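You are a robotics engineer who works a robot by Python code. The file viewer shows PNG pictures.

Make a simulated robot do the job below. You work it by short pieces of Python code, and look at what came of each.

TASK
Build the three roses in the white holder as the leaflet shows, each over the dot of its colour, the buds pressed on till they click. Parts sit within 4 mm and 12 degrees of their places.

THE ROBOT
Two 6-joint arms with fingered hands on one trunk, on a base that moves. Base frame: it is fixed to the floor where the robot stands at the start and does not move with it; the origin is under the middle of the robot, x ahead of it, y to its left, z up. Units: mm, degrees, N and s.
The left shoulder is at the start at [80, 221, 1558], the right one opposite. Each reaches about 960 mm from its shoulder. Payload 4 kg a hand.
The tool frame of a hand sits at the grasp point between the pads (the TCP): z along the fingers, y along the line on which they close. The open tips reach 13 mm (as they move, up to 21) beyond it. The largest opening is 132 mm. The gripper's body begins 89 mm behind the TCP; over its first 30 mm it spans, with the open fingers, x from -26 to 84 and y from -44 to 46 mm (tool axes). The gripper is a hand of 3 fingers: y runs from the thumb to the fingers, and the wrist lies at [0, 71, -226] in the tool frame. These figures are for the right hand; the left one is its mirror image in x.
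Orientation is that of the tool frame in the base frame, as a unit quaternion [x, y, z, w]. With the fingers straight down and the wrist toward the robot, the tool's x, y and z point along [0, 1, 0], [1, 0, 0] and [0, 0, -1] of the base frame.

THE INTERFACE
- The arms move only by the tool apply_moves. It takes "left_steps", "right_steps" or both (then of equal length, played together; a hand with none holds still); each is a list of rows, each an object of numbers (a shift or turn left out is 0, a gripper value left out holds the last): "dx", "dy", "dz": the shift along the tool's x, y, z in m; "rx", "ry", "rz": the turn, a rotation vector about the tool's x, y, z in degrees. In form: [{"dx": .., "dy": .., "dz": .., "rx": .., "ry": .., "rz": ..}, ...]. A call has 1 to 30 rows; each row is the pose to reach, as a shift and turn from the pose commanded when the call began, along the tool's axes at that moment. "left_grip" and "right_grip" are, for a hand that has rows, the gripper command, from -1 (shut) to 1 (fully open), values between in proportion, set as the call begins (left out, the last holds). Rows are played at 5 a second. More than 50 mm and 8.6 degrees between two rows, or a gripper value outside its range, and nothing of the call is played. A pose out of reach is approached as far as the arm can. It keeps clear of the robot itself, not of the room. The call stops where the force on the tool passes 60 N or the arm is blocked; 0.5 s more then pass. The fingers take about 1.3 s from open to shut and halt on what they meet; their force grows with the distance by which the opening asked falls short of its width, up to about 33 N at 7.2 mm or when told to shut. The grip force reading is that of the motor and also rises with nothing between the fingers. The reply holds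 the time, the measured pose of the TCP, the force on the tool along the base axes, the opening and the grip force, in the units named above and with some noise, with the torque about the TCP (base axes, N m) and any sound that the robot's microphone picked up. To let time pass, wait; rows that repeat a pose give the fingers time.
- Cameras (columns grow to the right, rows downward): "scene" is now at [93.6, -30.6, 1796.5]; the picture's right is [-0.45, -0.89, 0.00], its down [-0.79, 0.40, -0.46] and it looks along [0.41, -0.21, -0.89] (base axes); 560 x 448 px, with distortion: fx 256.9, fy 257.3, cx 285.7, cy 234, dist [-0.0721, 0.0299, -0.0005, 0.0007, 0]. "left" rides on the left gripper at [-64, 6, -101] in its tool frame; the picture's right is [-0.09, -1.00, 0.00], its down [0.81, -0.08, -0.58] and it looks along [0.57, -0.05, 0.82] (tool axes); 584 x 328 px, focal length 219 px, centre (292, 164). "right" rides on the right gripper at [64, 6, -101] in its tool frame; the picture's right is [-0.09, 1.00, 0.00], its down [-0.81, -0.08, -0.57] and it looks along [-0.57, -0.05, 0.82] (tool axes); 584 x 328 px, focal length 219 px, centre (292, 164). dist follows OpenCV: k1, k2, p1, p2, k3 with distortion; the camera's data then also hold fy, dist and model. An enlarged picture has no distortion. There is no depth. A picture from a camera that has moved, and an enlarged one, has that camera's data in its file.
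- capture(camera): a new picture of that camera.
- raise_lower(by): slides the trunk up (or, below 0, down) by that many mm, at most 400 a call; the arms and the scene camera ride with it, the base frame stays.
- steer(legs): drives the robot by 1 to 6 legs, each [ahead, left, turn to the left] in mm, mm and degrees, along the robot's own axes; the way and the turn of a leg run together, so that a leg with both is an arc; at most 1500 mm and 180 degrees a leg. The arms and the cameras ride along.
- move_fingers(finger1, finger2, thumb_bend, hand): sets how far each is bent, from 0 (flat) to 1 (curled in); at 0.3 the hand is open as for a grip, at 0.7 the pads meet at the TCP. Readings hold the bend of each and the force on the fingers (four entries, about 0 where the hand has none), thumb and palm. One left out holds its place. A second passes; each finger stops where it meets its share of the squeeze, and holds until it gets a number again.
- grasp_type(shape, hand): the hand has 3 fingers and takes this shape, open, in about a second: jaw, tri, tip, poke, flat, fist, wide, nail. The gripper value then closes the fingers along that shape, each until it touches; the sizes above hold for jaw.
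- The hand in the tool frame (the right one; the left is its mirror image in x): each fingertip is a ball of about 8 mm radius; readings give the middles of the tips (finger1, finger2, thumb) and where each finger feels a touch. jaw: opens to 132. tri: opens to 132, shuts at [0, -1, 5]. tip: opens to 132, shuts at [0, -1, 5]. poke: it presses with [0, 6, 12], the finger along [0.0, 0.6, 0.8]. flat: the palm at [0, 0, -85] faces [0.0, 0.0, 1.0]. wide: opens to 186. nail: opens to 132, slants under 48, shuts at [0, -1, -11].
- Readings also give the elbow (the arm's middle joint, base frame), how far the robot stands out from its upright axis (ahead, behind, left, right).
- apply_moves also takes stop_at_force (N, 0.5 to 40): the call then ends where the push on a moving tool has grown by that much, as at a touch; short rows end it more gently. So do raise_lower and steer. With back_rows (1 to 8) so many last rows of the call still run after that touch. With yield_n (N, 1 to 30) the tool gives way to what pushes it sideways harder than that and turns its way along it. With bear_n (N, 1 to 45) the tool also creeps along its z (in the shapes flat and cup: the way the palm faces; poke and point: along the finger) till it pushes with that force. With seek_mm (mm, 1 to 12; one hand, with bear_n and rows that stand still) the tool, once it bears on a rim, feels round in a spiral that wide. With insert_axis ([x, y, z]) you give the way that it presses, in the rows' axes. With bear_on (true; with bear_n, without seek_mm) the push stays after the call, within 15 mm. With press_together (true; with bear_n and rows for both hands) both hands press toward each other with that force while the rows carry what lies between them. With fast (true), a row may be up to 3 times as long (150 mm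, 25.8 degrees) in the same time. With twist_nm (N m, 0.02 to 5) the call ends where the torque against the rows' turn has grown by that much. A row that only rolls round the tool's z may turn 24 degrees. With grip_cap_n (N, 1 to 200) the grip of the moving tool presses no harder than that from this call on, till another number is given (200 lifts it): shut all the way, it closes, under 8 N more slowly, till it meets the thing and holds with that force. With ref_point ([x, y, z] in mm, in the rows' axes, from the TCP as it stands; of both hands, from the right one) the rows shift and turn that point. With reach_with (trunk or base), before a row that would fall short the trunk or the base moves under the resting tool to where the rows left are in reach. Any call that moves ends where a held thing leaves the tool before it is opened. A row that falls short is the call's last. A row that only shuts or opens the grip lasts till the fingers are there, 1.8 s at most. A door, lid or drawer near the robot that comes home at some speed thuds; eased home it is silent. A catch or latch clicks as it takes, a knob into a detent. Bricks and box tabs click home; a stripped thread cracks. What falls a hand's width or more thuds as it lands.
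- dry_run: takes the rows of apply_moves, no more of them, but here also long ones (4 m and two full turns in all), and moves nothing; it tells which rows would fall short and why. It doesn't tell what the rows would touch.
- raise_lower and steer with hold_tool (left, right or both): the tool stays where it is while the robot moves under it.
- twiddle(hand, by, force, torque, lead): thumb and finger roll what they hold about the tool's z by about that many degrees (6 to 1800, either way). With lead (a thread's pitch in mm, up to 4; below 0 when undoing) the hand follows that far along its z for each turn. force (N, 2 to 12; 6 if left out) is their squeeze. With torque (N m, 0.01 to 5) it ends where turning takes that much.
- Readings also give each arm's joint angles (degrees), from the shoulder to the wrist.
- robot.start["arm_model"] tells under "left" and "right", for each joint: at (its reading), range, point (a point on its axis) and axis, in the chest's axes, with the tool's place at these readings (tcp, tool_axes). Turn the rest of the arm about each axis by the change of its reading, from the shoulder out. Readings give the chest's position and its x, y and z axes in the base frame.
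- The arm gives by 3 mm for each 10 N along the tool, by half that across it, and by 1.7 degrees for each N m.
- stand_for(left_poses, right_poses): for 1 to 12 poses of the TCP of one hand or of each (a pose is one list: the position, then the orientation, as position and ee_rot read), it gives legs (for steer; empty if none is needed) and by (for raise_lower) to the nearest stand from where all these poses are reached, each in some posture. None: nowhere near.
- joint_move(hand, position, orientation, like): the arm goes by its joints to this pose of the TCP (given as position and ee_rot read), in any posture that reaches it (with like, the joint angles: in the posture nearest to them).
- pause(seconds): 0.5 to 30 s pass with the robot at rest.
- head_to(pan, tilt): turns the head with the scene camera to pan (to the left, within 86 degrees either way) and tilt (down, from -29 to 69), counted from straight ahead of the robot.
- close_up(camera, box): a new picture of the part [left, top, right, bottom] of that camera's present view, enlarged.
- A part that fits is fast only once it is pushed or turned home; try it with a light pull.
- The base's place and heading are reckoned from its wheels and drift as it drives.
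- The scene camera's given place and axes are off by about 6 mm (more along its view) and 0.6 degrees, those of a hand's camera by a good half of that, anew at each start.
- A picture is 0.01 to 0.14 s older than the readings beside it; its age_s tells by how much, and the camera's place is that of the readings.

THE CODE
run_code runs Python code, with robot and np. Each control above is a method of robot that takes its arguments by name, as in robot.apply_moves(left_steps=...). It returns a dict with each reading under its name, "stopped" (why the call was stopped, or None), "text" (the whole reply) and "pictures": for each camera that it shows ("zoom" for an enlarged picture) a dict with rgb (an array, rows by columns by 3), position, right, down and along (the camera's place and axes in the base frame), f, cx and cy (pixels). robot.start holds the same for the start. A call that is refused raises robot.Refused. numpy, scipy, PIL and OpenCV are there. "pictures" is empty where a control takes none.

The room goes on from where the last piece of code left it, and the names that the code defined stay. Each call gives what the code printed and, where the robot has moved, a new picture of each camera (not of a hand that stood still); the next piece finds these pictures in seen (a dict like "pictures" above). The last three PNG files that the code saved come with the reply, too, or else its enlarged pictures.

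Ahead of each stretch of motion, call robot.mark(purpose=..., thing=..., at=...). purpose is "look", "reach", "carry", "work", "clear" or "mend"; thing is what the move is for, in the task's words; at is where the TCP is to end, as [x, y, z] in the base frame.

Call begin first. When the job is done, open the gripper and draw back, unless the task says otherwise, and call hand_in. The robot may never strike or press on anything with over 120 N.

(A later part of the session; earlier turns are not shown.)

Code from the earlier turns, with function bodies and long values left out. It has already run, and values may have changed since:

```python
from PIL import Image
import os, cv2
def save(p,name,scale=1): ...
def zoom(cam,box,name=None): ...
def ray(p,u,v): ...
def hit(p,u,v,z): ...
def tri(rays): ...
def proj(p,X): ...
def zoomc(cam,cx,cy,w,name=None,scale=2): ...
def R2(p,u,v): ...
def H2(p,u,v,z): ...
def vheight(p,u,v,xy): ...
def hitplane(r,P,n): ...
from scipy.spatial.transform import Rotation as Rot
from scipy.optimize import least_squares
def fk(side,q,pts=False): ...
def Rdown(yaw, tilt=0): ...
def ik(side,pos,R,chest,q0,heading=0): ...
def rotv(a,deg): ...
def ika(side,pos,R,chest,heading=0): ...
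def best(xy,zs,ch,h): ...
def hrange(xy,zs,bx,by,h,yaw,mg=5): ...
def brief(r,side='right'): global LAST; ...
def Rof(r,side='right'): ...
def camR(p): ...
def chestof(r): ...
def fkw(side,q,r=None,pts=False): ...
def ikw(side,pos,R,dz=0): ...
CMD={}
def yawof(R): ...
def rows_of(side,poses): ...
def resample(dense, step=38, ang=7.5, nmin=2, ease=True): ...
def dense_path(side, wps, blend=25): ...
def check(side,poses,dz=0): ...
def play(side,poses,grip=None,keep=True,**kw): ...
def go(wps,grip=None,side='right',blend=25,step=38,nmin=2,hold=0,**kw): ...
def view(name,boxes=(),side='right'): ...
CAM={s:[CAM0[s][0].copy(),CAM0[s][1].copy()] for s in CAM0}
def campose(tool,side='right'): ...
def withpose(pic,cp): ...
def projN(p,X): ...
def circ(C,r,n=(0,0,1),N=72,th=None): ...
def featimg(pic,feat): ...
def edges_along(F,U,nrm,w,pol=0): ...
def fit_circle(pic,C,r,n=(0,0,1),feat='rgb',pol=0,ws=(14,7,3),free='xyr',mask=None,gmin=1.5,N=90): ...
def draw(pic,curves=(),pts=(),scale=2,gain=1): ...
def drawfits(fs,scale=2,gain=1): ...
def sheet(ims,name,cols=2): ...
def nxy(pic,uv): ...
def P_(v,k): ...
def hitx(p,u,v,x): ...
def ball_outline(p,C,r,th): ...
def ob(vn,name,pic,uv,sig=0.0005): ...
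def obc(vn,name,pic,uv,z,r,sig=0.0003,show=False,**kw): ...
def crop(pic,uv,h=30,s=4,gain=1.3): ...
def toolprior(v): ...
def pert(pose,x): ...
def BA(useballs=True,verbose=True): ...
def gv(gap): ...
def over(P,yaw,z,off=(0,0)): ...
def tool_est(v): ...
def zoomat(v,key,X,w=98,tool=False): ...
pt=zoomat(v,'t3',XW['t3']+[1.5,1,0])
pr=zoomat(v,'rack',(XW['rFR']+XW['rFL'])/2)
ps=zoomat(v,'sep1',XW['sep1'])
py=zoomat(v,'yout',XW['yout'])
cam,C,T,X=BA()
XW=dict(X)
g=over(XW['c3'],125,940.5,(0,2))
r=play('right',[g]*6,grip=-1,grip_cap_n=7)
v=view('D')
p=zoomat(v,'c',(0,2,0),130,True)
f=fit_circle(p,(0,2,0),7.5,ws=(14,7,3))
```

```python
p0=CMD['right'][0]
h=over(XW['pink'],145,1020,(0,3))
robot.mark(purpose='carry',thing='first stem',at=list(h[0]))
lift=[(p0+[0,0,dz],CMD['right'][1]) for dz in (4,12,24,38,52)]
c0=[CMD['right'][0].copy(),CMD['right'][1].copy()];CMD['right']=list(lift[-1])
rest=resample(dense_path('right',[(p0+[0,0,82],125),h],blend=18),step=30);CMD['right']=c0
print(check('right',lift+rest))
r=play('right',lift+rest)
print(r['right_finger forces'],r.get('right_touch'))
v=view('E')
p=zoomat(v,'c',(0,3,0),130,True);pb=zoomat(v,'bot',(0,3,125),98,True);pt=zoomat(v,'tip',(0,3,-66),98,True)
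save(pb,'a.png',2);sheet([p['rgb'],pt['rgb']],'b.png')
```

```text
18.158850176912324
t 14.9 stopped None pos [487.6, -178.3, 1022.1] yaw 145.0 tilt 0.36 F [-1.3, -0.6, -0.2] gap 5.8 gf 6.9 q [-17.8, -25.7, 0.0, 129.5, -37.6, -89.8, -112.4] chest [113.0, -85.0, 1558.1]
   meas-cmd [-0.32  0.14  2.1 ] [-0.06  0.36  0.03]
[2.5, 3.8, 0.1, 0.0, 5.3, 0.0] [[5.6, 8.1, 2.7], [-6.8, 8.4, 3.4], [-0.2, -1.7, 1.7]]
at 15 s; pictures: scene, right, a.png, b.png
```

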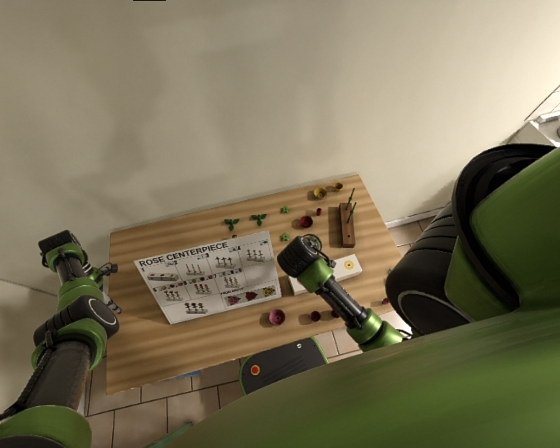

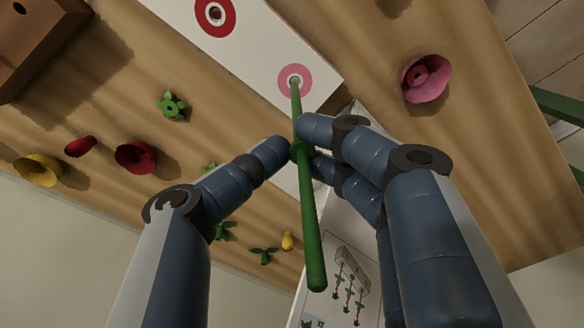

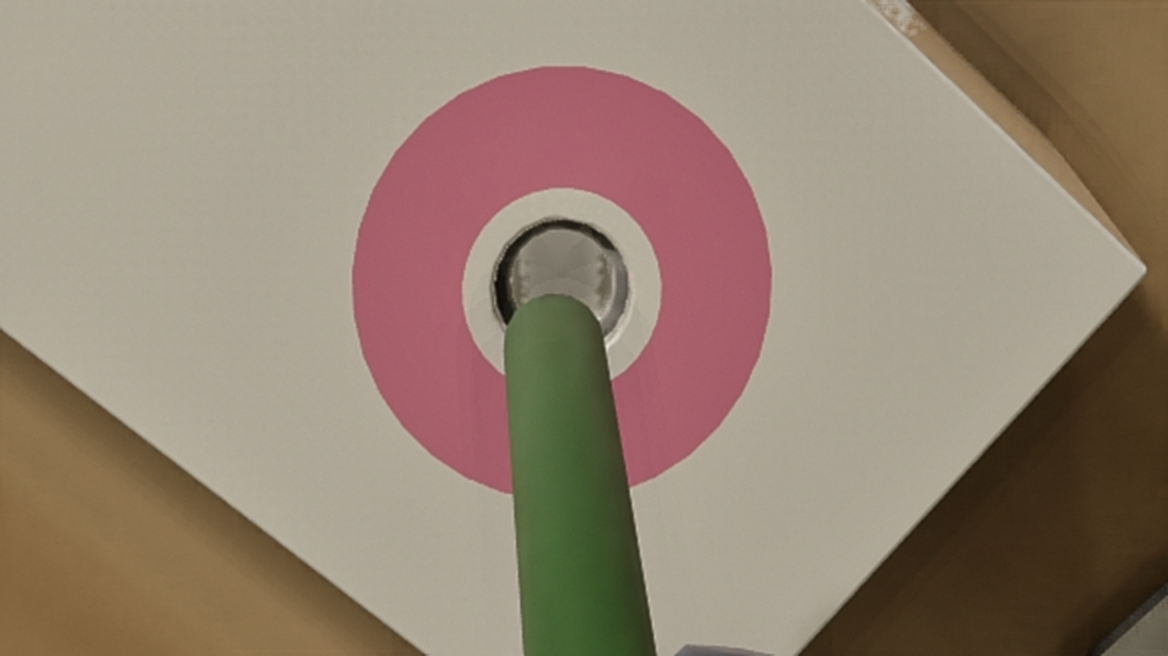

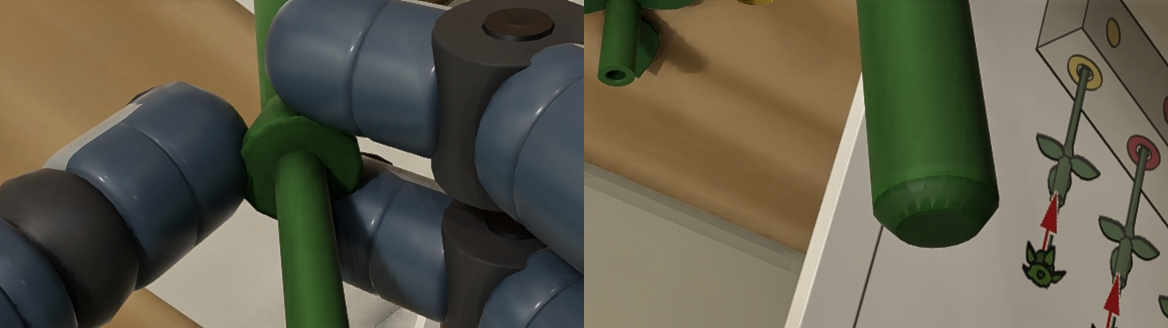

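```python
def axis_of(x): 
    n=np.array([x[3],x[4],0.]);n[2]=np.sqrt(1-n@n);return n
def model_pts(o,c,n,feats):
    # o camera position, c origin, n axis (up). returns points and points a bit outward
    w=o-c;a=w-n*(w@n);D=np.linalg.norm(a);a/=D;b=np.cross(n,a);H=w@n;P=[];Q=[]
    for ft in feats:
        if ft[0]=='side':
            _,r1,h1,r2,h2,N=ft[:6];k=(r2-r1)/(h2-h1);cs=(r1+k*(H-h1))/D
            cs=np.clip(cs,-1,1)
            for sg in (ft[6] if len(ft)>6 else (1,-1)):
                e=cs*a+sg*np.sqrt(1-cs*cs)*b;t=np.linspace(0,1,N)[:,None]
                X=c+n*(h1+(h2-h1)*t)+e*(r1+(r2-r1)*t);P.append(X);Q.append(np.tile(n*(h2-h1)+e*(r2-r1),(N,1))*sg*np.sign(h2-h1))
        else:
            _,r,h,t0,t1,N=ft[:6];t=np.radians(np.linspace(t0,t1,N))[:,None]
            P.append(c+n*h+r*(np.cos(t)*a+np.sin(t)*b));Q.append((-np.sin(t)*a+np.cos(t)*b)*(ft[6] if len(ft)>6 else 1))
    return np.vstack(P),np.vstack(Q)
def fit_rev(pics,c,featf,prior,n=(0,0,1),ex=(),feat='green',pol=-1,ws=(14,6,3),gmin=1.2,up=1,sig=.6):
    # up=+1: world frame; up=-1: tool frame (axis along -z). prior: sigmas for x,y,z,nx,ny,extras
    x0=np.r_[c,n[0],n[1],ex].astype(float);x=x0.copy();Fs=[featimg(p,feat) for p in pics]
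    def pts(x,p):
        nn=axis_of(x)*[1,1,up];return model_pts(p['position'],x[:3],nn,featf(*x[5:]))
    for w in ws:
        D=[]
        for p,F in zip(pics,Fs):
            P,Q=pts(x,p);U=projN(p,P);Tn=projN(p,P+Q/np.linalg.norm(Q,axis=1)[:,None]*.05)-U
            nr=np.c_[-Tn[:,1],Tn[:,0]];nr/=np.linalg.norm(nr,axis=1)[:,None]
            E,g=edges_along(F,U,nr,w,pol);D.append((E,nr,g>gmin))
        def f(x): return np.r_[np.concatenate([((projN(p,pts(x,p)[0])-E)*nr).sum(1)[m] for p,(E,nr,m) in zip(pics,D)])/sig]
        sc=max(1,w/3.5)
        def ff(x):
            e=f(x)/sc;return np.r_[np.sign(e)*np.sqrt(np.log1p(e*e)),(x-x0)/np.array(prior)]
        s=least_squares(ff,x,x_scale=np.minimum(np.array(prior),1));x=s.x
    e=f(x)*sig
    ims=[]
    for p,(E,nr,m) in zip(pics,D): ims.append((p,pts(x,p)[0],E[m]))
    return dict(c=x[:3],n=axis_of(x)*[1,1,up],ex=x[5:],inl=int((abs(e)<1).sum()),N=len(e),sd=np.sqrt(np.diag(np.linalg.inv(s.jac.T@s.jac))),ims=ims)
def showrev(f,name,cols=2,scale=1,gain=1.2):
    out=[]
    for p,P,E in f['ims']:
        I=draw(p,[],[],scale,gain)
        for e in E: cv2.circle(I,(int(e[0]*scale),int(e[1]*scale)),2,(255,0,0),-1)
        for e in projN(p,P): cv2.circle(I,(int(e[0]*scale),int(e[1]*scale)),1,(0,255,255),-1)
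        out.append(I)
    if name: sheet(out,name,cols)
    return out
def stemf(L,r1=3.,r2=4.):
    return [('side',r1,4,r1,64,40),('side',r2,-15,r2,-L+5,50),('ring',7.5,-.3,100,260,16),('ring',r1-1.1,66.7,130,230,10),('ring',r2-1,-L,-40,40,8)]
pm=zoomat(v,'mid',(0,3,-35),130,True);pl=zoomat(v,'low',(0,3,55),98,True)
vE=v
f=fit_rev([pb,pl,p,pm,pt],(0,3.8,0),stemf,[1,2,1.5,.05,.05,4,.1,.1],n=(0,.043,1),ex=(117,3,4),up=-1,ws=(30,14,6,3))
print({k:f[k] for k in f if k!='ims'},'bottom',f['c']-f['n']*f['ex'][0]);showrev(f,'a.png')
fd=fit_circle(pb,hit(pb,281,143,143),19,feat='sat',pol=-1,free='xyz');print(fd['C'],fd['inl'])
fd2=fit_circle(pb,fd['C'],19,feat='sat',pol=-1,free='xyzn');print(fd2['C'],fd2['n']*57.3)
```

```text
{'c': array([-1.17,  3.73,  0.1 ]), 'n': array([-0.02,  0.03, -1.  ]), 'ex': array([121.35,   2.89,   3.93]), 'inl': 236, 'N': 260, 'sd': array([0.18, 0.01, 0.19, 0.  , 0.  , 1.21, 0.02, 0.01])} bottom [  0.98   0.28 121.39]
[ -3.04   1.03 147.85] 82
[ -3.08   1.03 148.01] [-0.3  -0.24 57.3 ]
at 15 s; pictures: a.png
```

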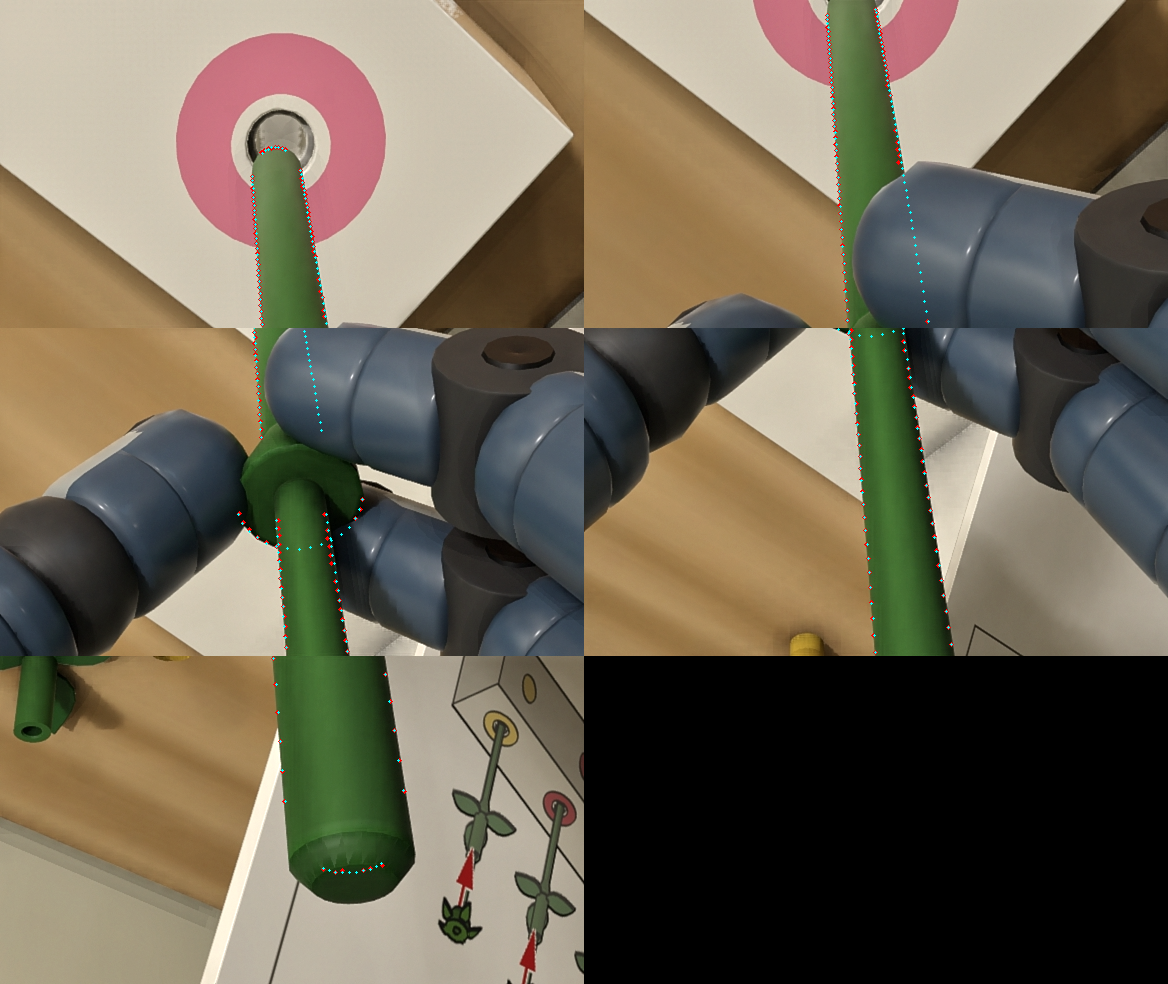

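```python
def greenmask(p):
    im=p['rgb'].astype(float);return ((im[...,1]-im[...,0])/(im[...,1]+im[...,0]+10)>.12)&(im[...,1]>im[...,2]*1.25)
def tip_guess(p,hint):
    m=greenmask(p).astype(np.uint8);n,lab=cv2.connectedComponents(m);l=lab[int(hint[1]),int(hint[0])]
    ys,xs=np.nonzero(lab==l);y=ys.max();return np.array([xs[ys>y-3].mean()+.5,y+1.])
def stem_in_hand(v,L=118,sdL=3):
    p=zoomat(v,'c',(0,3,0),130,True);pb=zoomat(v,'bot',(0,3,125),98,True);pt=zoomat(v,'tip',(0,4,-66),98,True)
    pm=zoomat(v,'mid',(0,3,-35),130,True);pl=zoomat(v,'low',(0,3,55),98,True)
    m=greenmask(pt)[5];xs=np.nonzero(m)[0];seg=np.split(xs,np.nonzero(np.diff(xs)>1)[0]+1);seg=max(seg,key=len)
    u=tip_guess(pt,(seg.mean(),5));o,d=ray(pt,*u)
    c=np.array([-.5,3.7,0]);t=np.linspace(40,100,601);P=o+d*t[:,None]+[1.9,0,0]
    tip=P[np.argmin(abs(np.linalg.norm(P-c,axis=1)-66.7)+(t<55)*99+abs(P[:,0])*.01)]
    n=(tip-c)/np.linalg.norm(tip-c)
    f=fit_rev([pb,pl,p,pm,pt],c,stemf,[.7,2,1.5,.05,.05,sdL,.1,.1],n=n,ex=(L,2.92,3.95),up=-1,ws=(14,6,3))
    f['bot']=f['c']-f['n']*f['ex'][0]
    print('collar',f['c'],'tilt deg',f['n'][:2]*57.3,'ex',f['ex'],'inl',f['inl'],f['N'],'bottom',f['bot'])
    return f,pb
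f,pb=stem_in_hand(vE);showrev(f,'a.png')
```

```text
collar [ 0.04  3.73 -1.54] tilt deg [-1.58  1.64] ex [131.86   2.84   3.81] inl 216 258 bottom [  3.68  -0.04 130.22]
at 15 s; pictures: a.png
```

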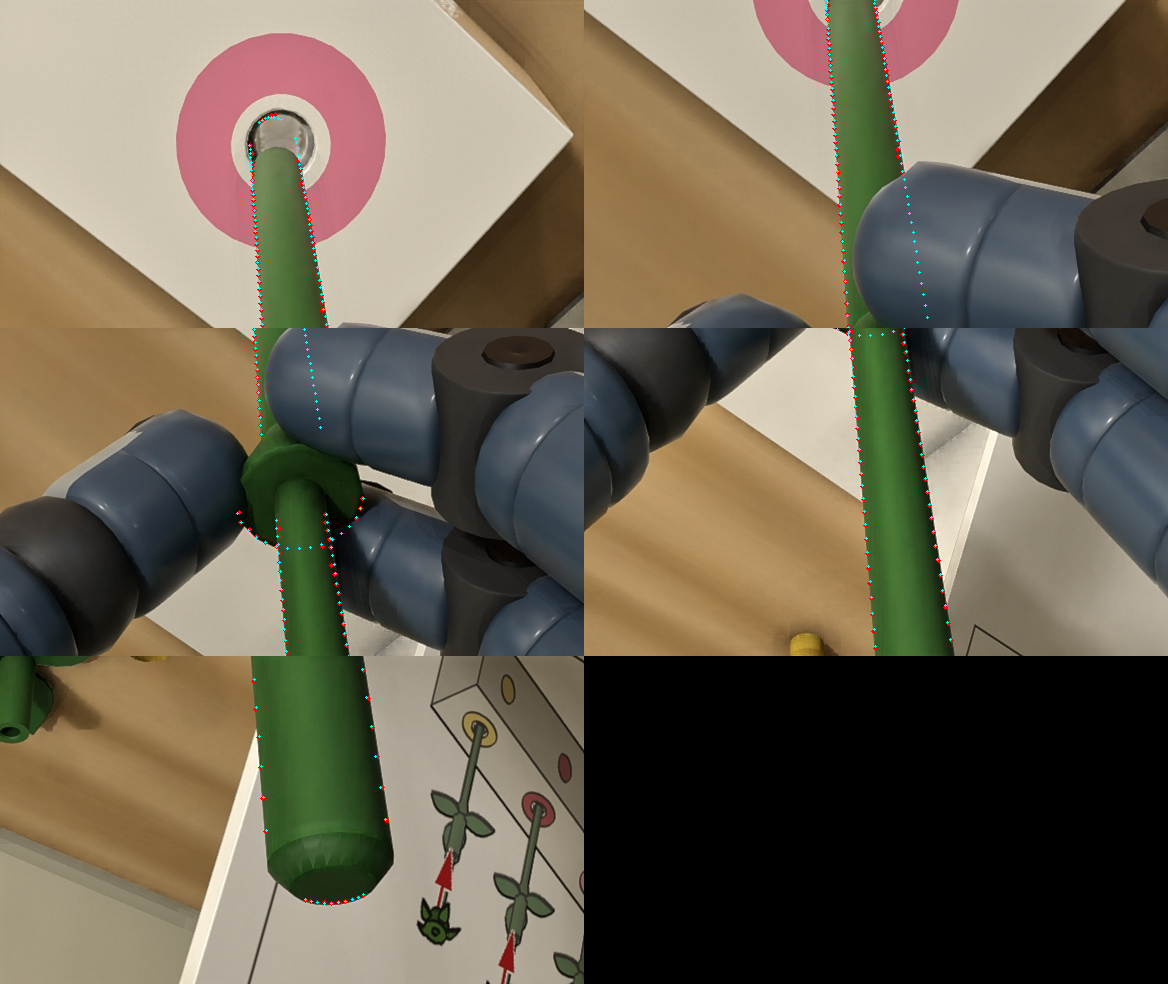

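```python
def stemf(L,r1=3.,r2=4.):
    return [('side',r1,14,r1,64,40),('side',r2,-45,r2,-L+5,50),('ring',7.4,-.3,105,150,8),('ring',7.4,-.3,210,240,6),('ring',r1-1.0,66.7,140,220,10),('ring',r2-1,-L,-35,35,8)]
def stem_in_hand(v,L=118,sdL=1.5):
    p=zoomat(v,'c',(0,3,0),130,True);pb=zoomat(v,'bot',(0,3,125),98,True);pt=zoomat(v,'tip',(0,4,-66),98,True)
    pm=zoomat(v,'mid',(0,3,-35),130,True);pl=zoomat(v,'low',(0,3,55),98,True)
    def longest(row):
        xs=np.nonzero(row)[0];seg=np.split(xs,np.nonzero(np.diff(xs)>1)[0]+1);return max(seg,key=len)
    u=tip_guess(pt,(longest(greenmask(pt)[5]).mean(),5))
    m=greenmask(pb);n_,lab=cv2.connectedComponents(m.astype(np.uint8));l=lab[-5,int(longest(m[-5]).mean())]
    ys,xs=np.nonzero(lab==l);ub=np.array([xs[ys<ys.min()+3].mean()+.5,ys.min()])
    def g(x):
        n=axis_of(x)*[1,1,-1]
        return np.r_[(projN(pt,x[:3]+n*66.7-[1.95,0,0])[0]-u)/2,(projN(pb,x[:3]-n*L+[2.95,0,0])[0]-ub)/.5,(x[:3]-[0,3.7,0])/[.5,2,1.5]]
    x=least_squares(g,[0,3.7,0,0,0]).x
    f=fit_rev([pb,pl,p,pm,pt],x[:3],stemf,[.7,2,1.5,.05,.05,sdL,.05,.05],n=x[3:5],ex=(L,2.92,3.95),up=-1,ws=(8,5,3))
    f['bot']=f['c']-f['n']*f['ex'][0]
    print('init',x[:3],'collar',f['c'],'tilt deg',f['n'][:2]*57.3,'ex',f['ex'],'inl',f['inl'],f['N'],'bottom',f['bot'])
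    return f,pb
f,pb=stem_in_hand(vE);showrev(f,'a.png')
```

```text
init [-0.27  3.67 -3.55] collar [-2.11  3.72 -2.18] tilt deg [1.77 1.68] ex [118.03   2.85   3.92] inl 212 239 bottom [ -5.76   0.26 115.74]
at 15 s; pictures: a.png
```

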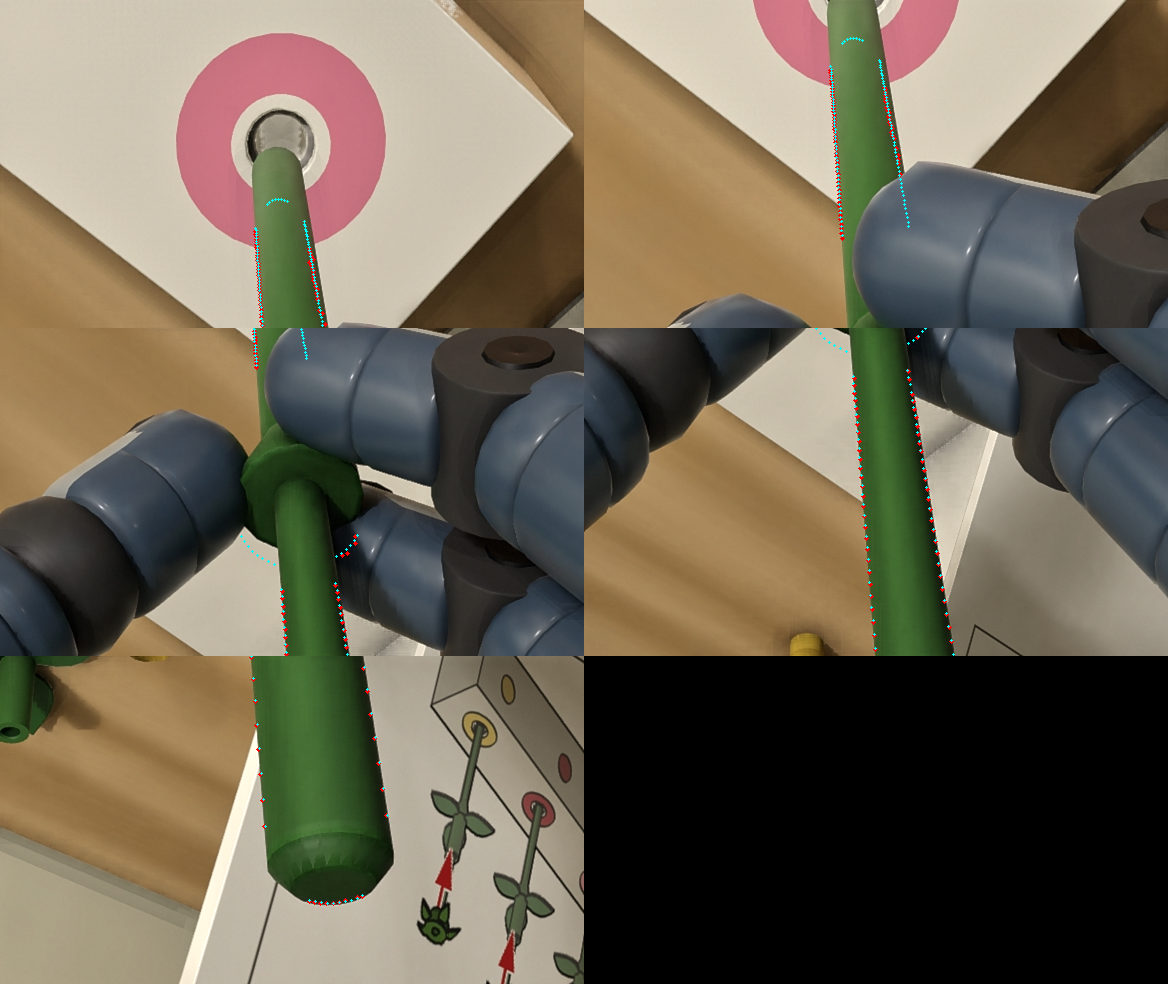

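```python
def greenmask(p,t=.055):
    im=cv2.GaussianBlur(p['rgb'],(3,3),0).astype(float);return ((im[...,1]-im[...,0])/(im[...,1]+im[...,0]+10)>t)&(im[...,1]>im[...,2]*1.2)
f,pb=stem_in_hand(vE);I=showrev(f,None);sheet([I[0],I[2]],'a.png')
```

```text
init [-0.12  3.53 -1.6 ] collar [ 0.24  3.74 -1.84] tilt deg [-1.07  1.63] ex [118.02   2.83   3.84] inl 269 289 bottom [  2.44   0.38 116.11]
at 15 s; pictures: a.png
```

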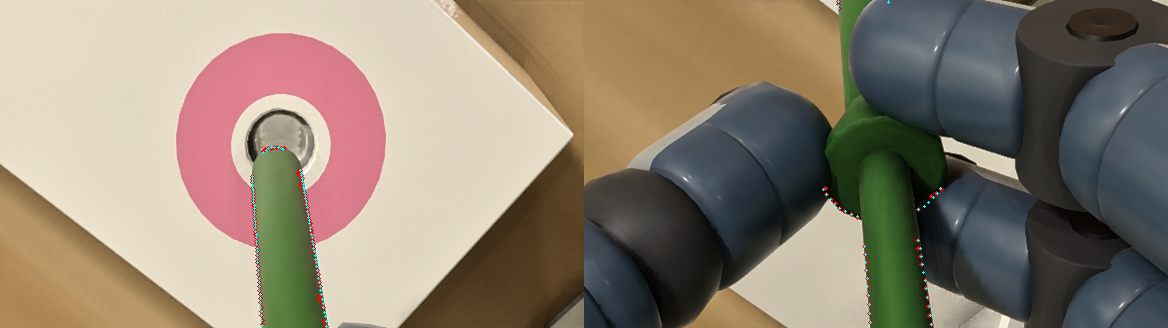

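```python
def align_R(R,n_tool,Rtrue=None):
    # turn the hand so that the held axis n_tool (pointing up) stands vertical
    w=(R if Rtrue is None else Rtrue)@n_tool;ax=np.cross(w,[0,0,1]);s=np.linalg.norm(ax)
    return (Rot.from_rotvec(ax/s*np.arcsin(s)).as_matrix() if s>1e-9 else np.eye(3))@R
def dot_in_tool(pb,guess):
    fd=fit_circle(pb,guess,18.97,feat='sat',pol=-1,free='xyz',ws=(30,14,7,3));print('dot',fd['C'],fd['inl']);return fd['C']
hole_t=dot_in_tool(pb,(-3,1,147))
p0,R0=CMD['right'];Rt=tool_est(vE)[1]
Hw=p0+R0@hole_t;Rn=align_R(R0,f['n'],Rt);bot=f['bot'].copy()
print(Hw,np.degrees(Rot.from_matrix(Rn@R0.T).as_rotvec()))
def at_depth(d): return (Hw-[0,0,d]-Rn@bot,Rn)
poses=resample(dense_path('right',[at_depth(-14),at_depth(-5)],blend=4),step=5,ease=False)+[at_depth(d) for d in (-3,-1,1,3,5,8,11,15)]
robot.mark(purpose='carry',thing='first stem into the pink hole',at=list(at_depth(50)[0]))
r=play('right',poses,stop_at_force=3)
print(r['right_finger forces'],r.get('right_touch'),r['right_torque'])
v=view('F');pb=zoomat(v,'bot',(0,3,105),98,True);p=zoomat(v,'c',(0,3,0),130,True);sheet([pb['rgb'],p['rgb']],'a.png')
```

```text
dot [ -2.94   1.03 147.46] 82
[ 488.75 -175.44  872.54] [1.85 0.55 0.  ]
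t 18.3 stopped None pos [490.7, -178.0, 975.7] yaw 145.0 tilt 1.78 F [-0.6, 0.8, 0.4] gap 1.7 gf 3.0 q [-15.6, -26.2, 0.0, 122.2, -36.1, -81.6, -108.6] chest [112.9, -85.0, 1558.0]
   meas-cmd [-0.88 -0.6   2.07] [-0.11 -0.16  0.02]
[0.7, 0.6, 0.0, 0.0, 0.1, 0.0] [[5.0, 8.1, -0.7], [-4.8, 7.8, -0.6], None] [0.0, 0.01, 0.02]
at 18 s; pictures: scene, right, a.png
```

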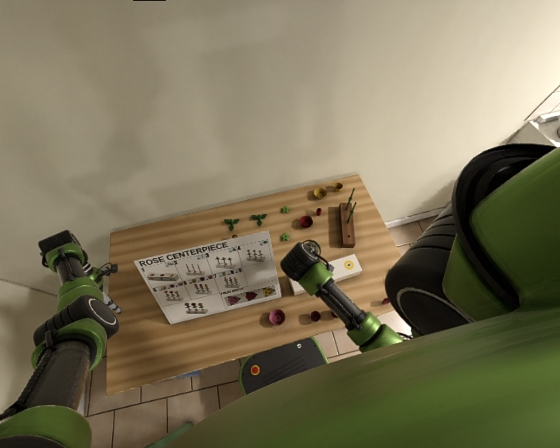

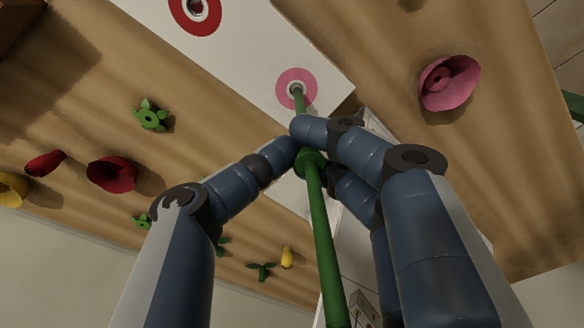

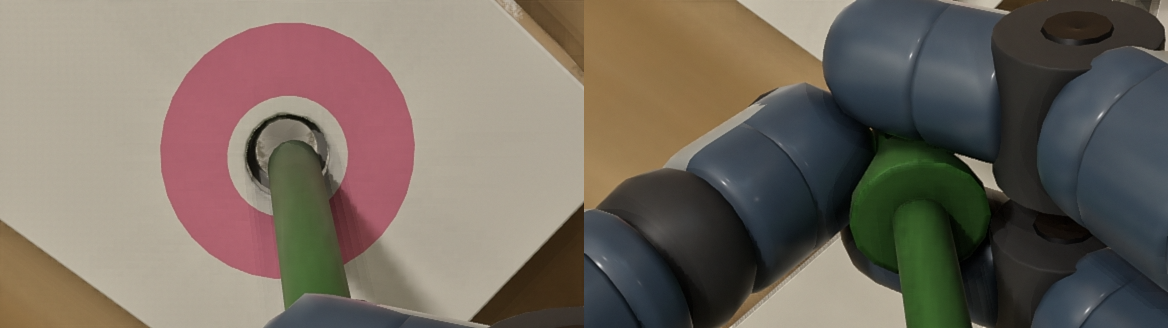

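```python
vF=v
print(r['right_fingertips'])
hole_t=dot_in_tool(pb,(2,0,101))
p=zoomat(v,'c2',(0,5,-10),110,True)
fc=fit_circle(p,hit(p,*projN(p,ray(v['z']['c'] and withpose(v['z']['c'],CAM['right']),336,210)[0]+ray(withpose(v['z']['c'],CAM['right']),336,210)[1]*100)[0],-12),7.4,free='xyz',ws=(10,5,3));print(fc['C'],fc['inl'])
pt=zoomat(v,'tip',(0,8,-75),130,True)
Image.fromarray(drawfits([fc])).save('a.png')
I=crop(pb,(288,152),60,8,1.1);Image.fromarray(I).save('b.png')
save(pt,'c.png')
```

```text
[[11.9, 6.1, 3.9], [-12.0, 7.3, 3.8], [-0.8, -4.9, 2.0]]
dot [  2.25   2.45 100.7 ] 83
[  1.57   7.2  -12.98] 29
at 18 s; pictures: a.png, b.png, c.png
```

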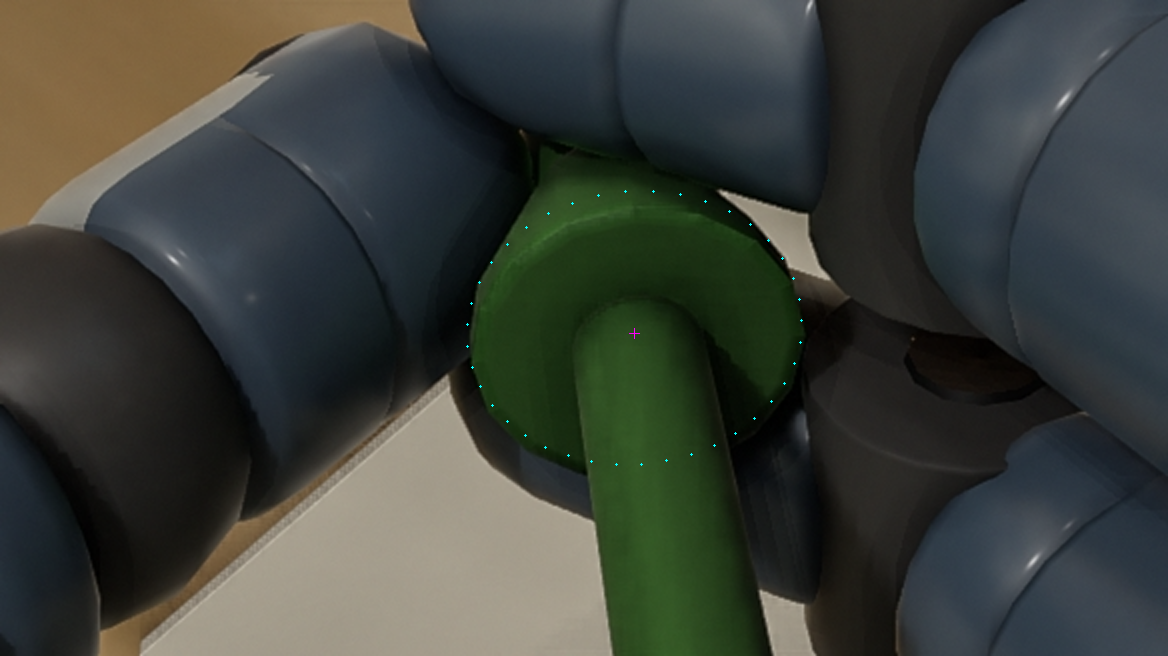

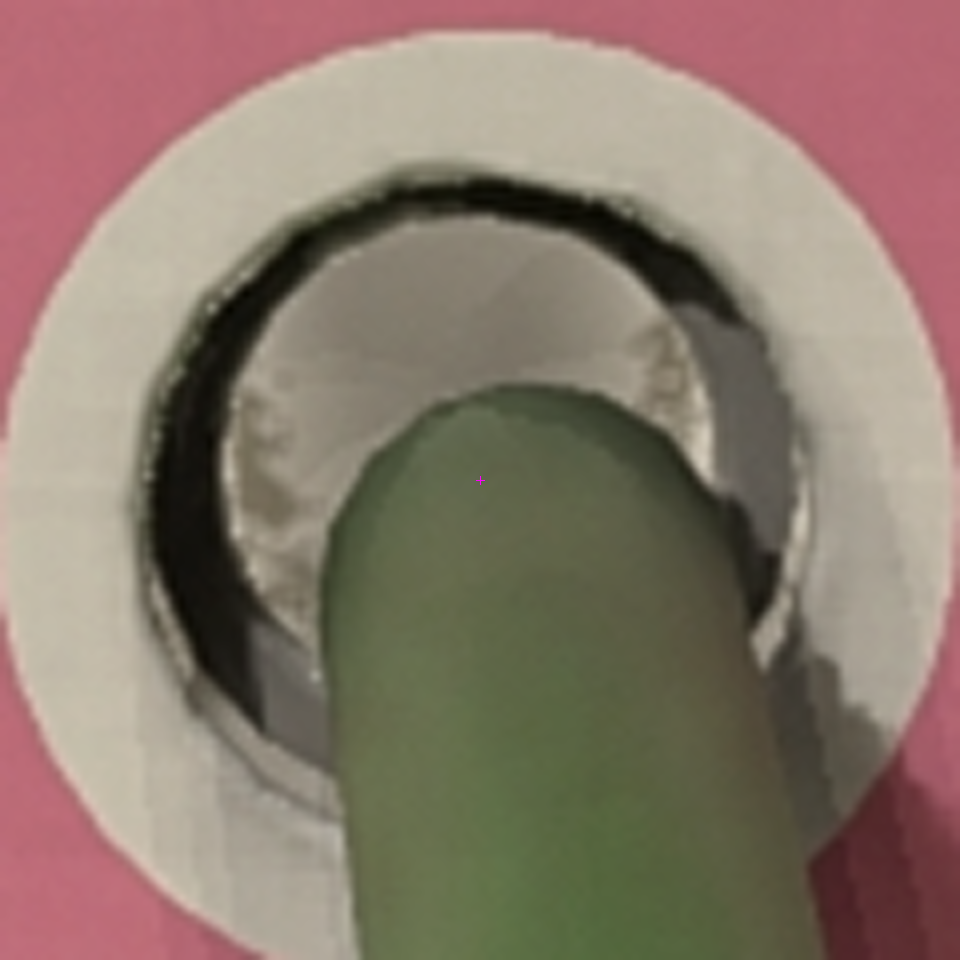

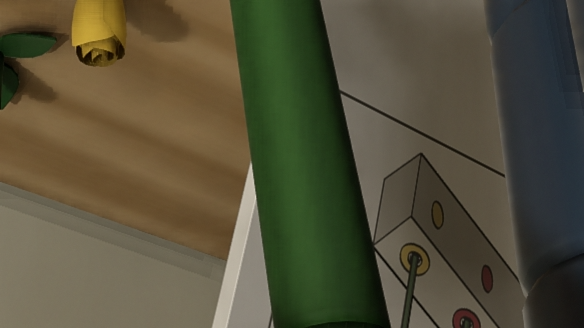

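```python
p0,R0=CMD['right']
robot.mark(purpose='mend',thing='first stem: free its end from the rim',at=list(p0+[0,0,4]))
r=play('right',[(p0+[0,0,d],R0) for d in (1.5,3,4.5)])
print(r['right_finger forces'],r.get('right_touch'),r['right_fingertips'])
v=view('G');pb=zoomat(v,'bot',(0,3,105),98,True);p=zoomat(v,'c',(0,5,-10),110,True)
hole_t=dot_in_tool(pb,(2,2.4,105))
sheet([crop(pb,projN(pb,hole_t)[0],60,6,1.1),p['rgb']],'a.png')
```

```text
t 19.0 stopped stopped in row 2 (right hand): the held thing left the tool; the commanded pose is now the measured one pos [490.8, -178.0, 975.4] yaw 145.0 tilt 1.78 F [0.3, 0.1, 1.4] gap 0.0 gf 4.9 q [-15.6, -26.2, 0.0, 122.2, -36.1, -81.6, -108.6] chest [113.0, -85.0, 1558.0]
[0.0, 0.0, 0.1, 0.0, 1.0, 0.0] [None, None, [0.1, 2.4, 2.7]] [[12.1, 5.9, 4.8], [-12.5, 6.0, 4.3], [0.0, -5.1, 3.2]]
dot [  2.25   2.48 100.5 ] 83
at 19 s; pictures: scene, a.png
```

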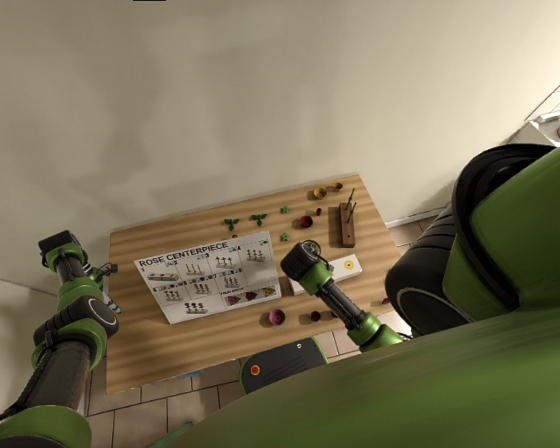

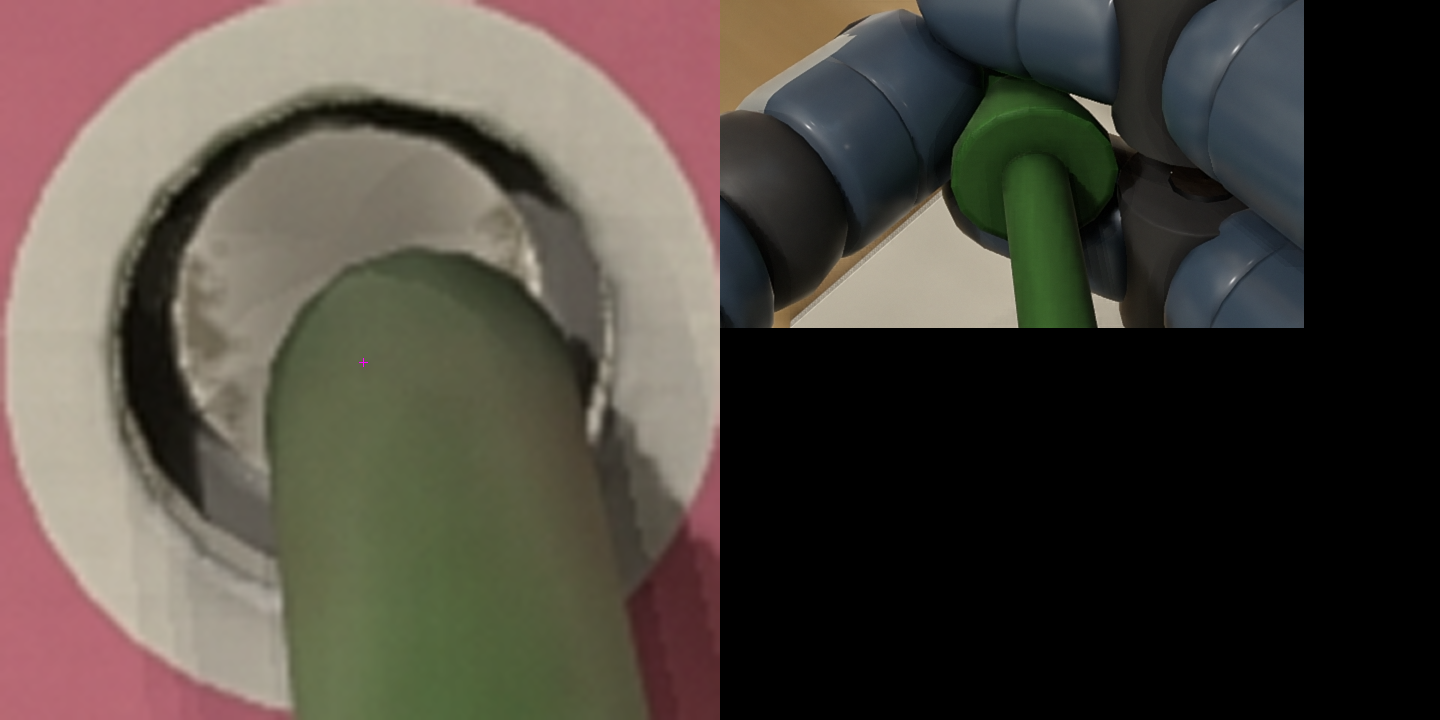

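```python
p0,R0=CMD['right']
robot.mark(purpose='mend',thing='first stem: free its end from the rim',at=list(p0+[0,0,4.5]))
r=play('right',[(p0+[0,0,d],R0) for d in (1.5,3,4.5)])
print(r['right_finger forces'],r.get('right_touch'),r['right_fingertips'])
v=view('G2');pb=zoomat(v,'bot',(0,3,105),98,True);p=zoomat(v,'c',(0,5,-10),110,True)
hole_t=dot_in_tool(pb,(2,2.4,105))
sheet([crop(pb,projN(pb,hole_t)[0],54,5,1.1),p['rgb']],'a.png')
```

```text
t 20.0 stopped None pos [491.6, -177.5, 981.3] yaw 145.0 tilt 1.78 F [-0.6, -0.1, -0.4] gap 0.0 gf 5.4 q [-15.5, -26.2, 0.0, 123.0, -36.0, -82.1, -109.2] chest [113.0, -85.0, 1558.0]
   meas-cmd [0.8 0.5 1.4] [0. 0. 0.]
[0.0, 0.0, 0.1, 0.0, 1.4, 0.0] [None, None, [-0.1, 1.5, 2.4]] [[11.1, 4.2, 4.5], [-12.5, 6.0, 4.3], [0.3, -4.0, 1.6]]
dot [  2.43   2.94 105.48] 81
at 20 s; pictures: scene, right, a.png
```

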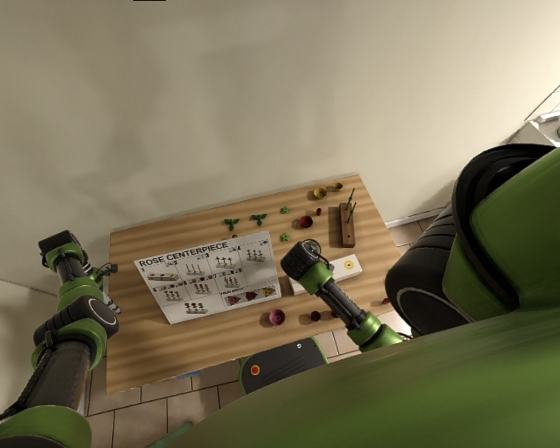

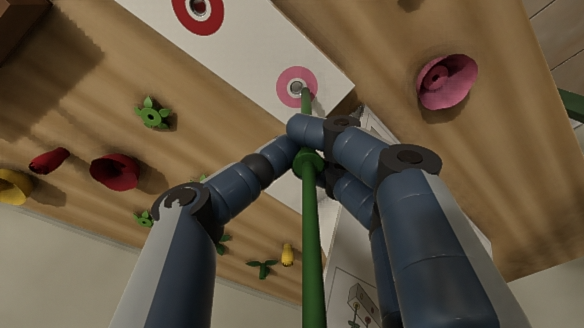

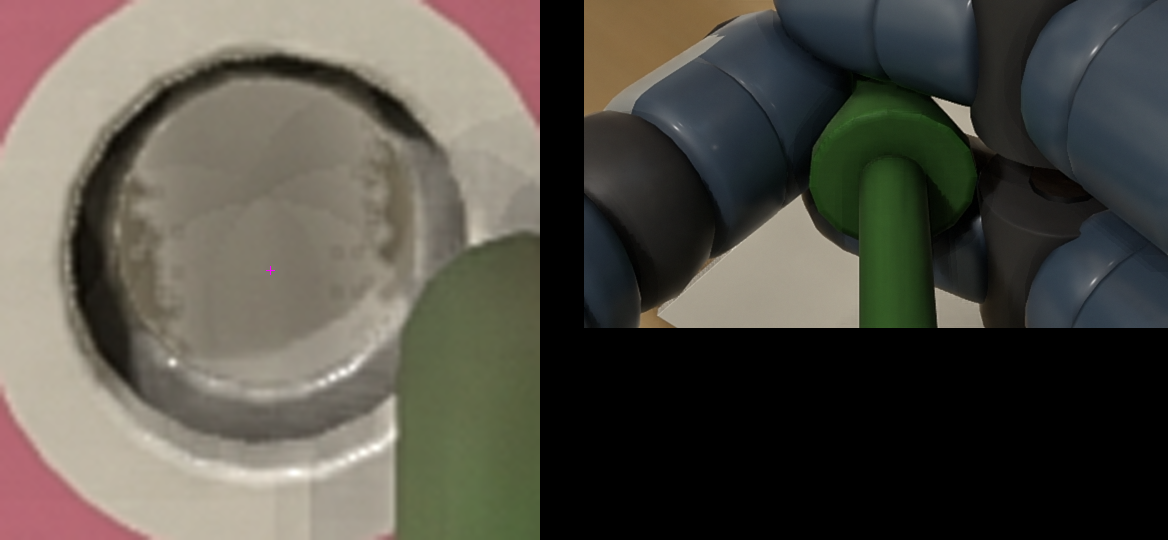

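```python
def stemf2(L,r1=3.,r2=4.):
    return [('side',r1,14,r1,60,40),('side',r2,-55,r2,-L+5,50),('ring',7.4,-.3,75,150,12),('ring',7.4,-.3,210,270,10),('ring',r2-1,-L,-35,35,8)]
def longest(row):
    xs=np.nonzero(row)[0];seg=np.split(xs,np.nonzero(np.diff(xs)>1)[0]+1);return max(seg,key=len)
def stem_loose(v,L=113.5,c0=(0.5,6.8,-12.5)):
    p=zoomat(v,'c',(0,5,-10),110,True);pb=zoomat(v,'bot',(0,5,105),98,True);pm=zoomat(v,'mid',(0,5,-45),130,True)
    m=greenmask(pb);n_,lab=cv2.connectedComponents(m.astype(np.uint8));l=lab[255,int(longest(m[255]).mean())]
    ys,xs=np.nonzero(lab==l);ub=np.array([xs[ys<ys.min()+3].mean()+.5,ys.min()])
    def g(x):
        n=axis_of(x)*[1,1,-1]
        return np.r_[(projN(pb,x[:3]-n*L+[2.95,0,0])[0]-ub)/.5,(x[:3]-c0)/[.5,.5,.5]]
    x=least_squares(g,[*c0,0,0]).x
    f=fit_rev([pb,p,pm],x[:3],stemf2,[1,2,1.5,.05,.05,.1,.05,.05],n=x[3:5],ex=(L,2.88,3.88),up=-1,ws=(12,6,3))
    f['bot']=f['c']-f['n']*f['ex'][0]
    print('collar',f['c'],'tilt deg',f['n'][:2]*57.3,'ex',f['ex'],'inl',f['inl'],f['N'],'bottom',f['bot'])
    return f,pb
v=view('G3');f,pb=stem_loose(v);showrev(f,'a.png');hole_t=dot_in_tool(pb,(2,2.4,105))
```

```text
collar [  1.59   6.32 -15.06] tilt deg [-0.21 -2.11] ex [113.5    2.81   3.85] inl 161 180 bottom [ 2.01 10.5  98.36]
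dot [  2.42   2.94 105.52] 83
at 20 s; pictures: a.png
```

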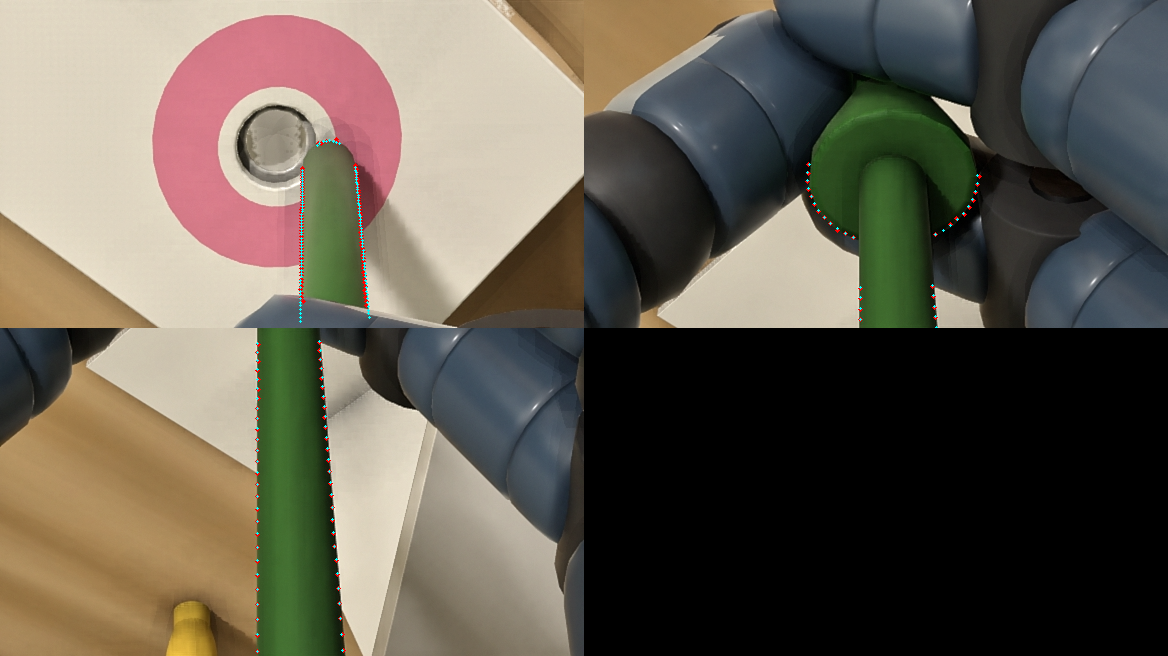

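```python
p0,R0=CMD['right'];Rt=tool_est(v)[1]
bot=np.array([1.5,10.5,100.]);Hw=p0+R0@hole_t;Rn=align_R(R0,f['n'],Rt)
def at_depth(d): return (Hw-[0,0,d]-Rn@bot,Rn)
robot.mark(purpose='mend',thing='first stem over the pink hole',at=list(at_depth(-2.5)[0]))
r=play('right',resample(dense_path('right',[at_depth(-2.5)]),step=4,ang=1.2))
print(r['right_finger forces'],r.get('right_touch'),r['right_fingertips'])
v=view('H');f,pb=stem_loose(v,c0=(1.3,6.3,-14));hole_t=dot_in_tool(pb,(2,10,102.5))
sheet([crop(pb,projN(pb,hole_t)[0],54,5,1.1),showrev(f,None)[1]],'a.png')
```

```text
t 21.3 stopped None pos [492.3, -178.3, 977.1] yaw 145.2 tilt 1.95 F [0.1, 0.2, -0.8] gap 0.0 gf 6.0 q [-18.9, -26.2, 0.0, 122.0, -40.1, -83.0, -105.9] chest [113.0, -85.0, 1558.0]
   meas-cmd [-0.23 -0.21 -0.17] [0.29 0.04 0.13]
[0.0, 0.0, 0.0, 0.1, 0.0, 0.0] None [[11.1, 4.2, 4.5], [-12.3, 4.9, 4.0], [0.1, -2.6, 1.0]]
collar [  1.61   6.15 -15.08] tilt deg [ 2.75 -6.94] ex [113.48   2.76   4.01] inl 143 172 bottom [-3.83 19.89 97.43]
dot [  1.2    9.34 102.62] 77
at 21 s; pictures: scene, right, a.png
```

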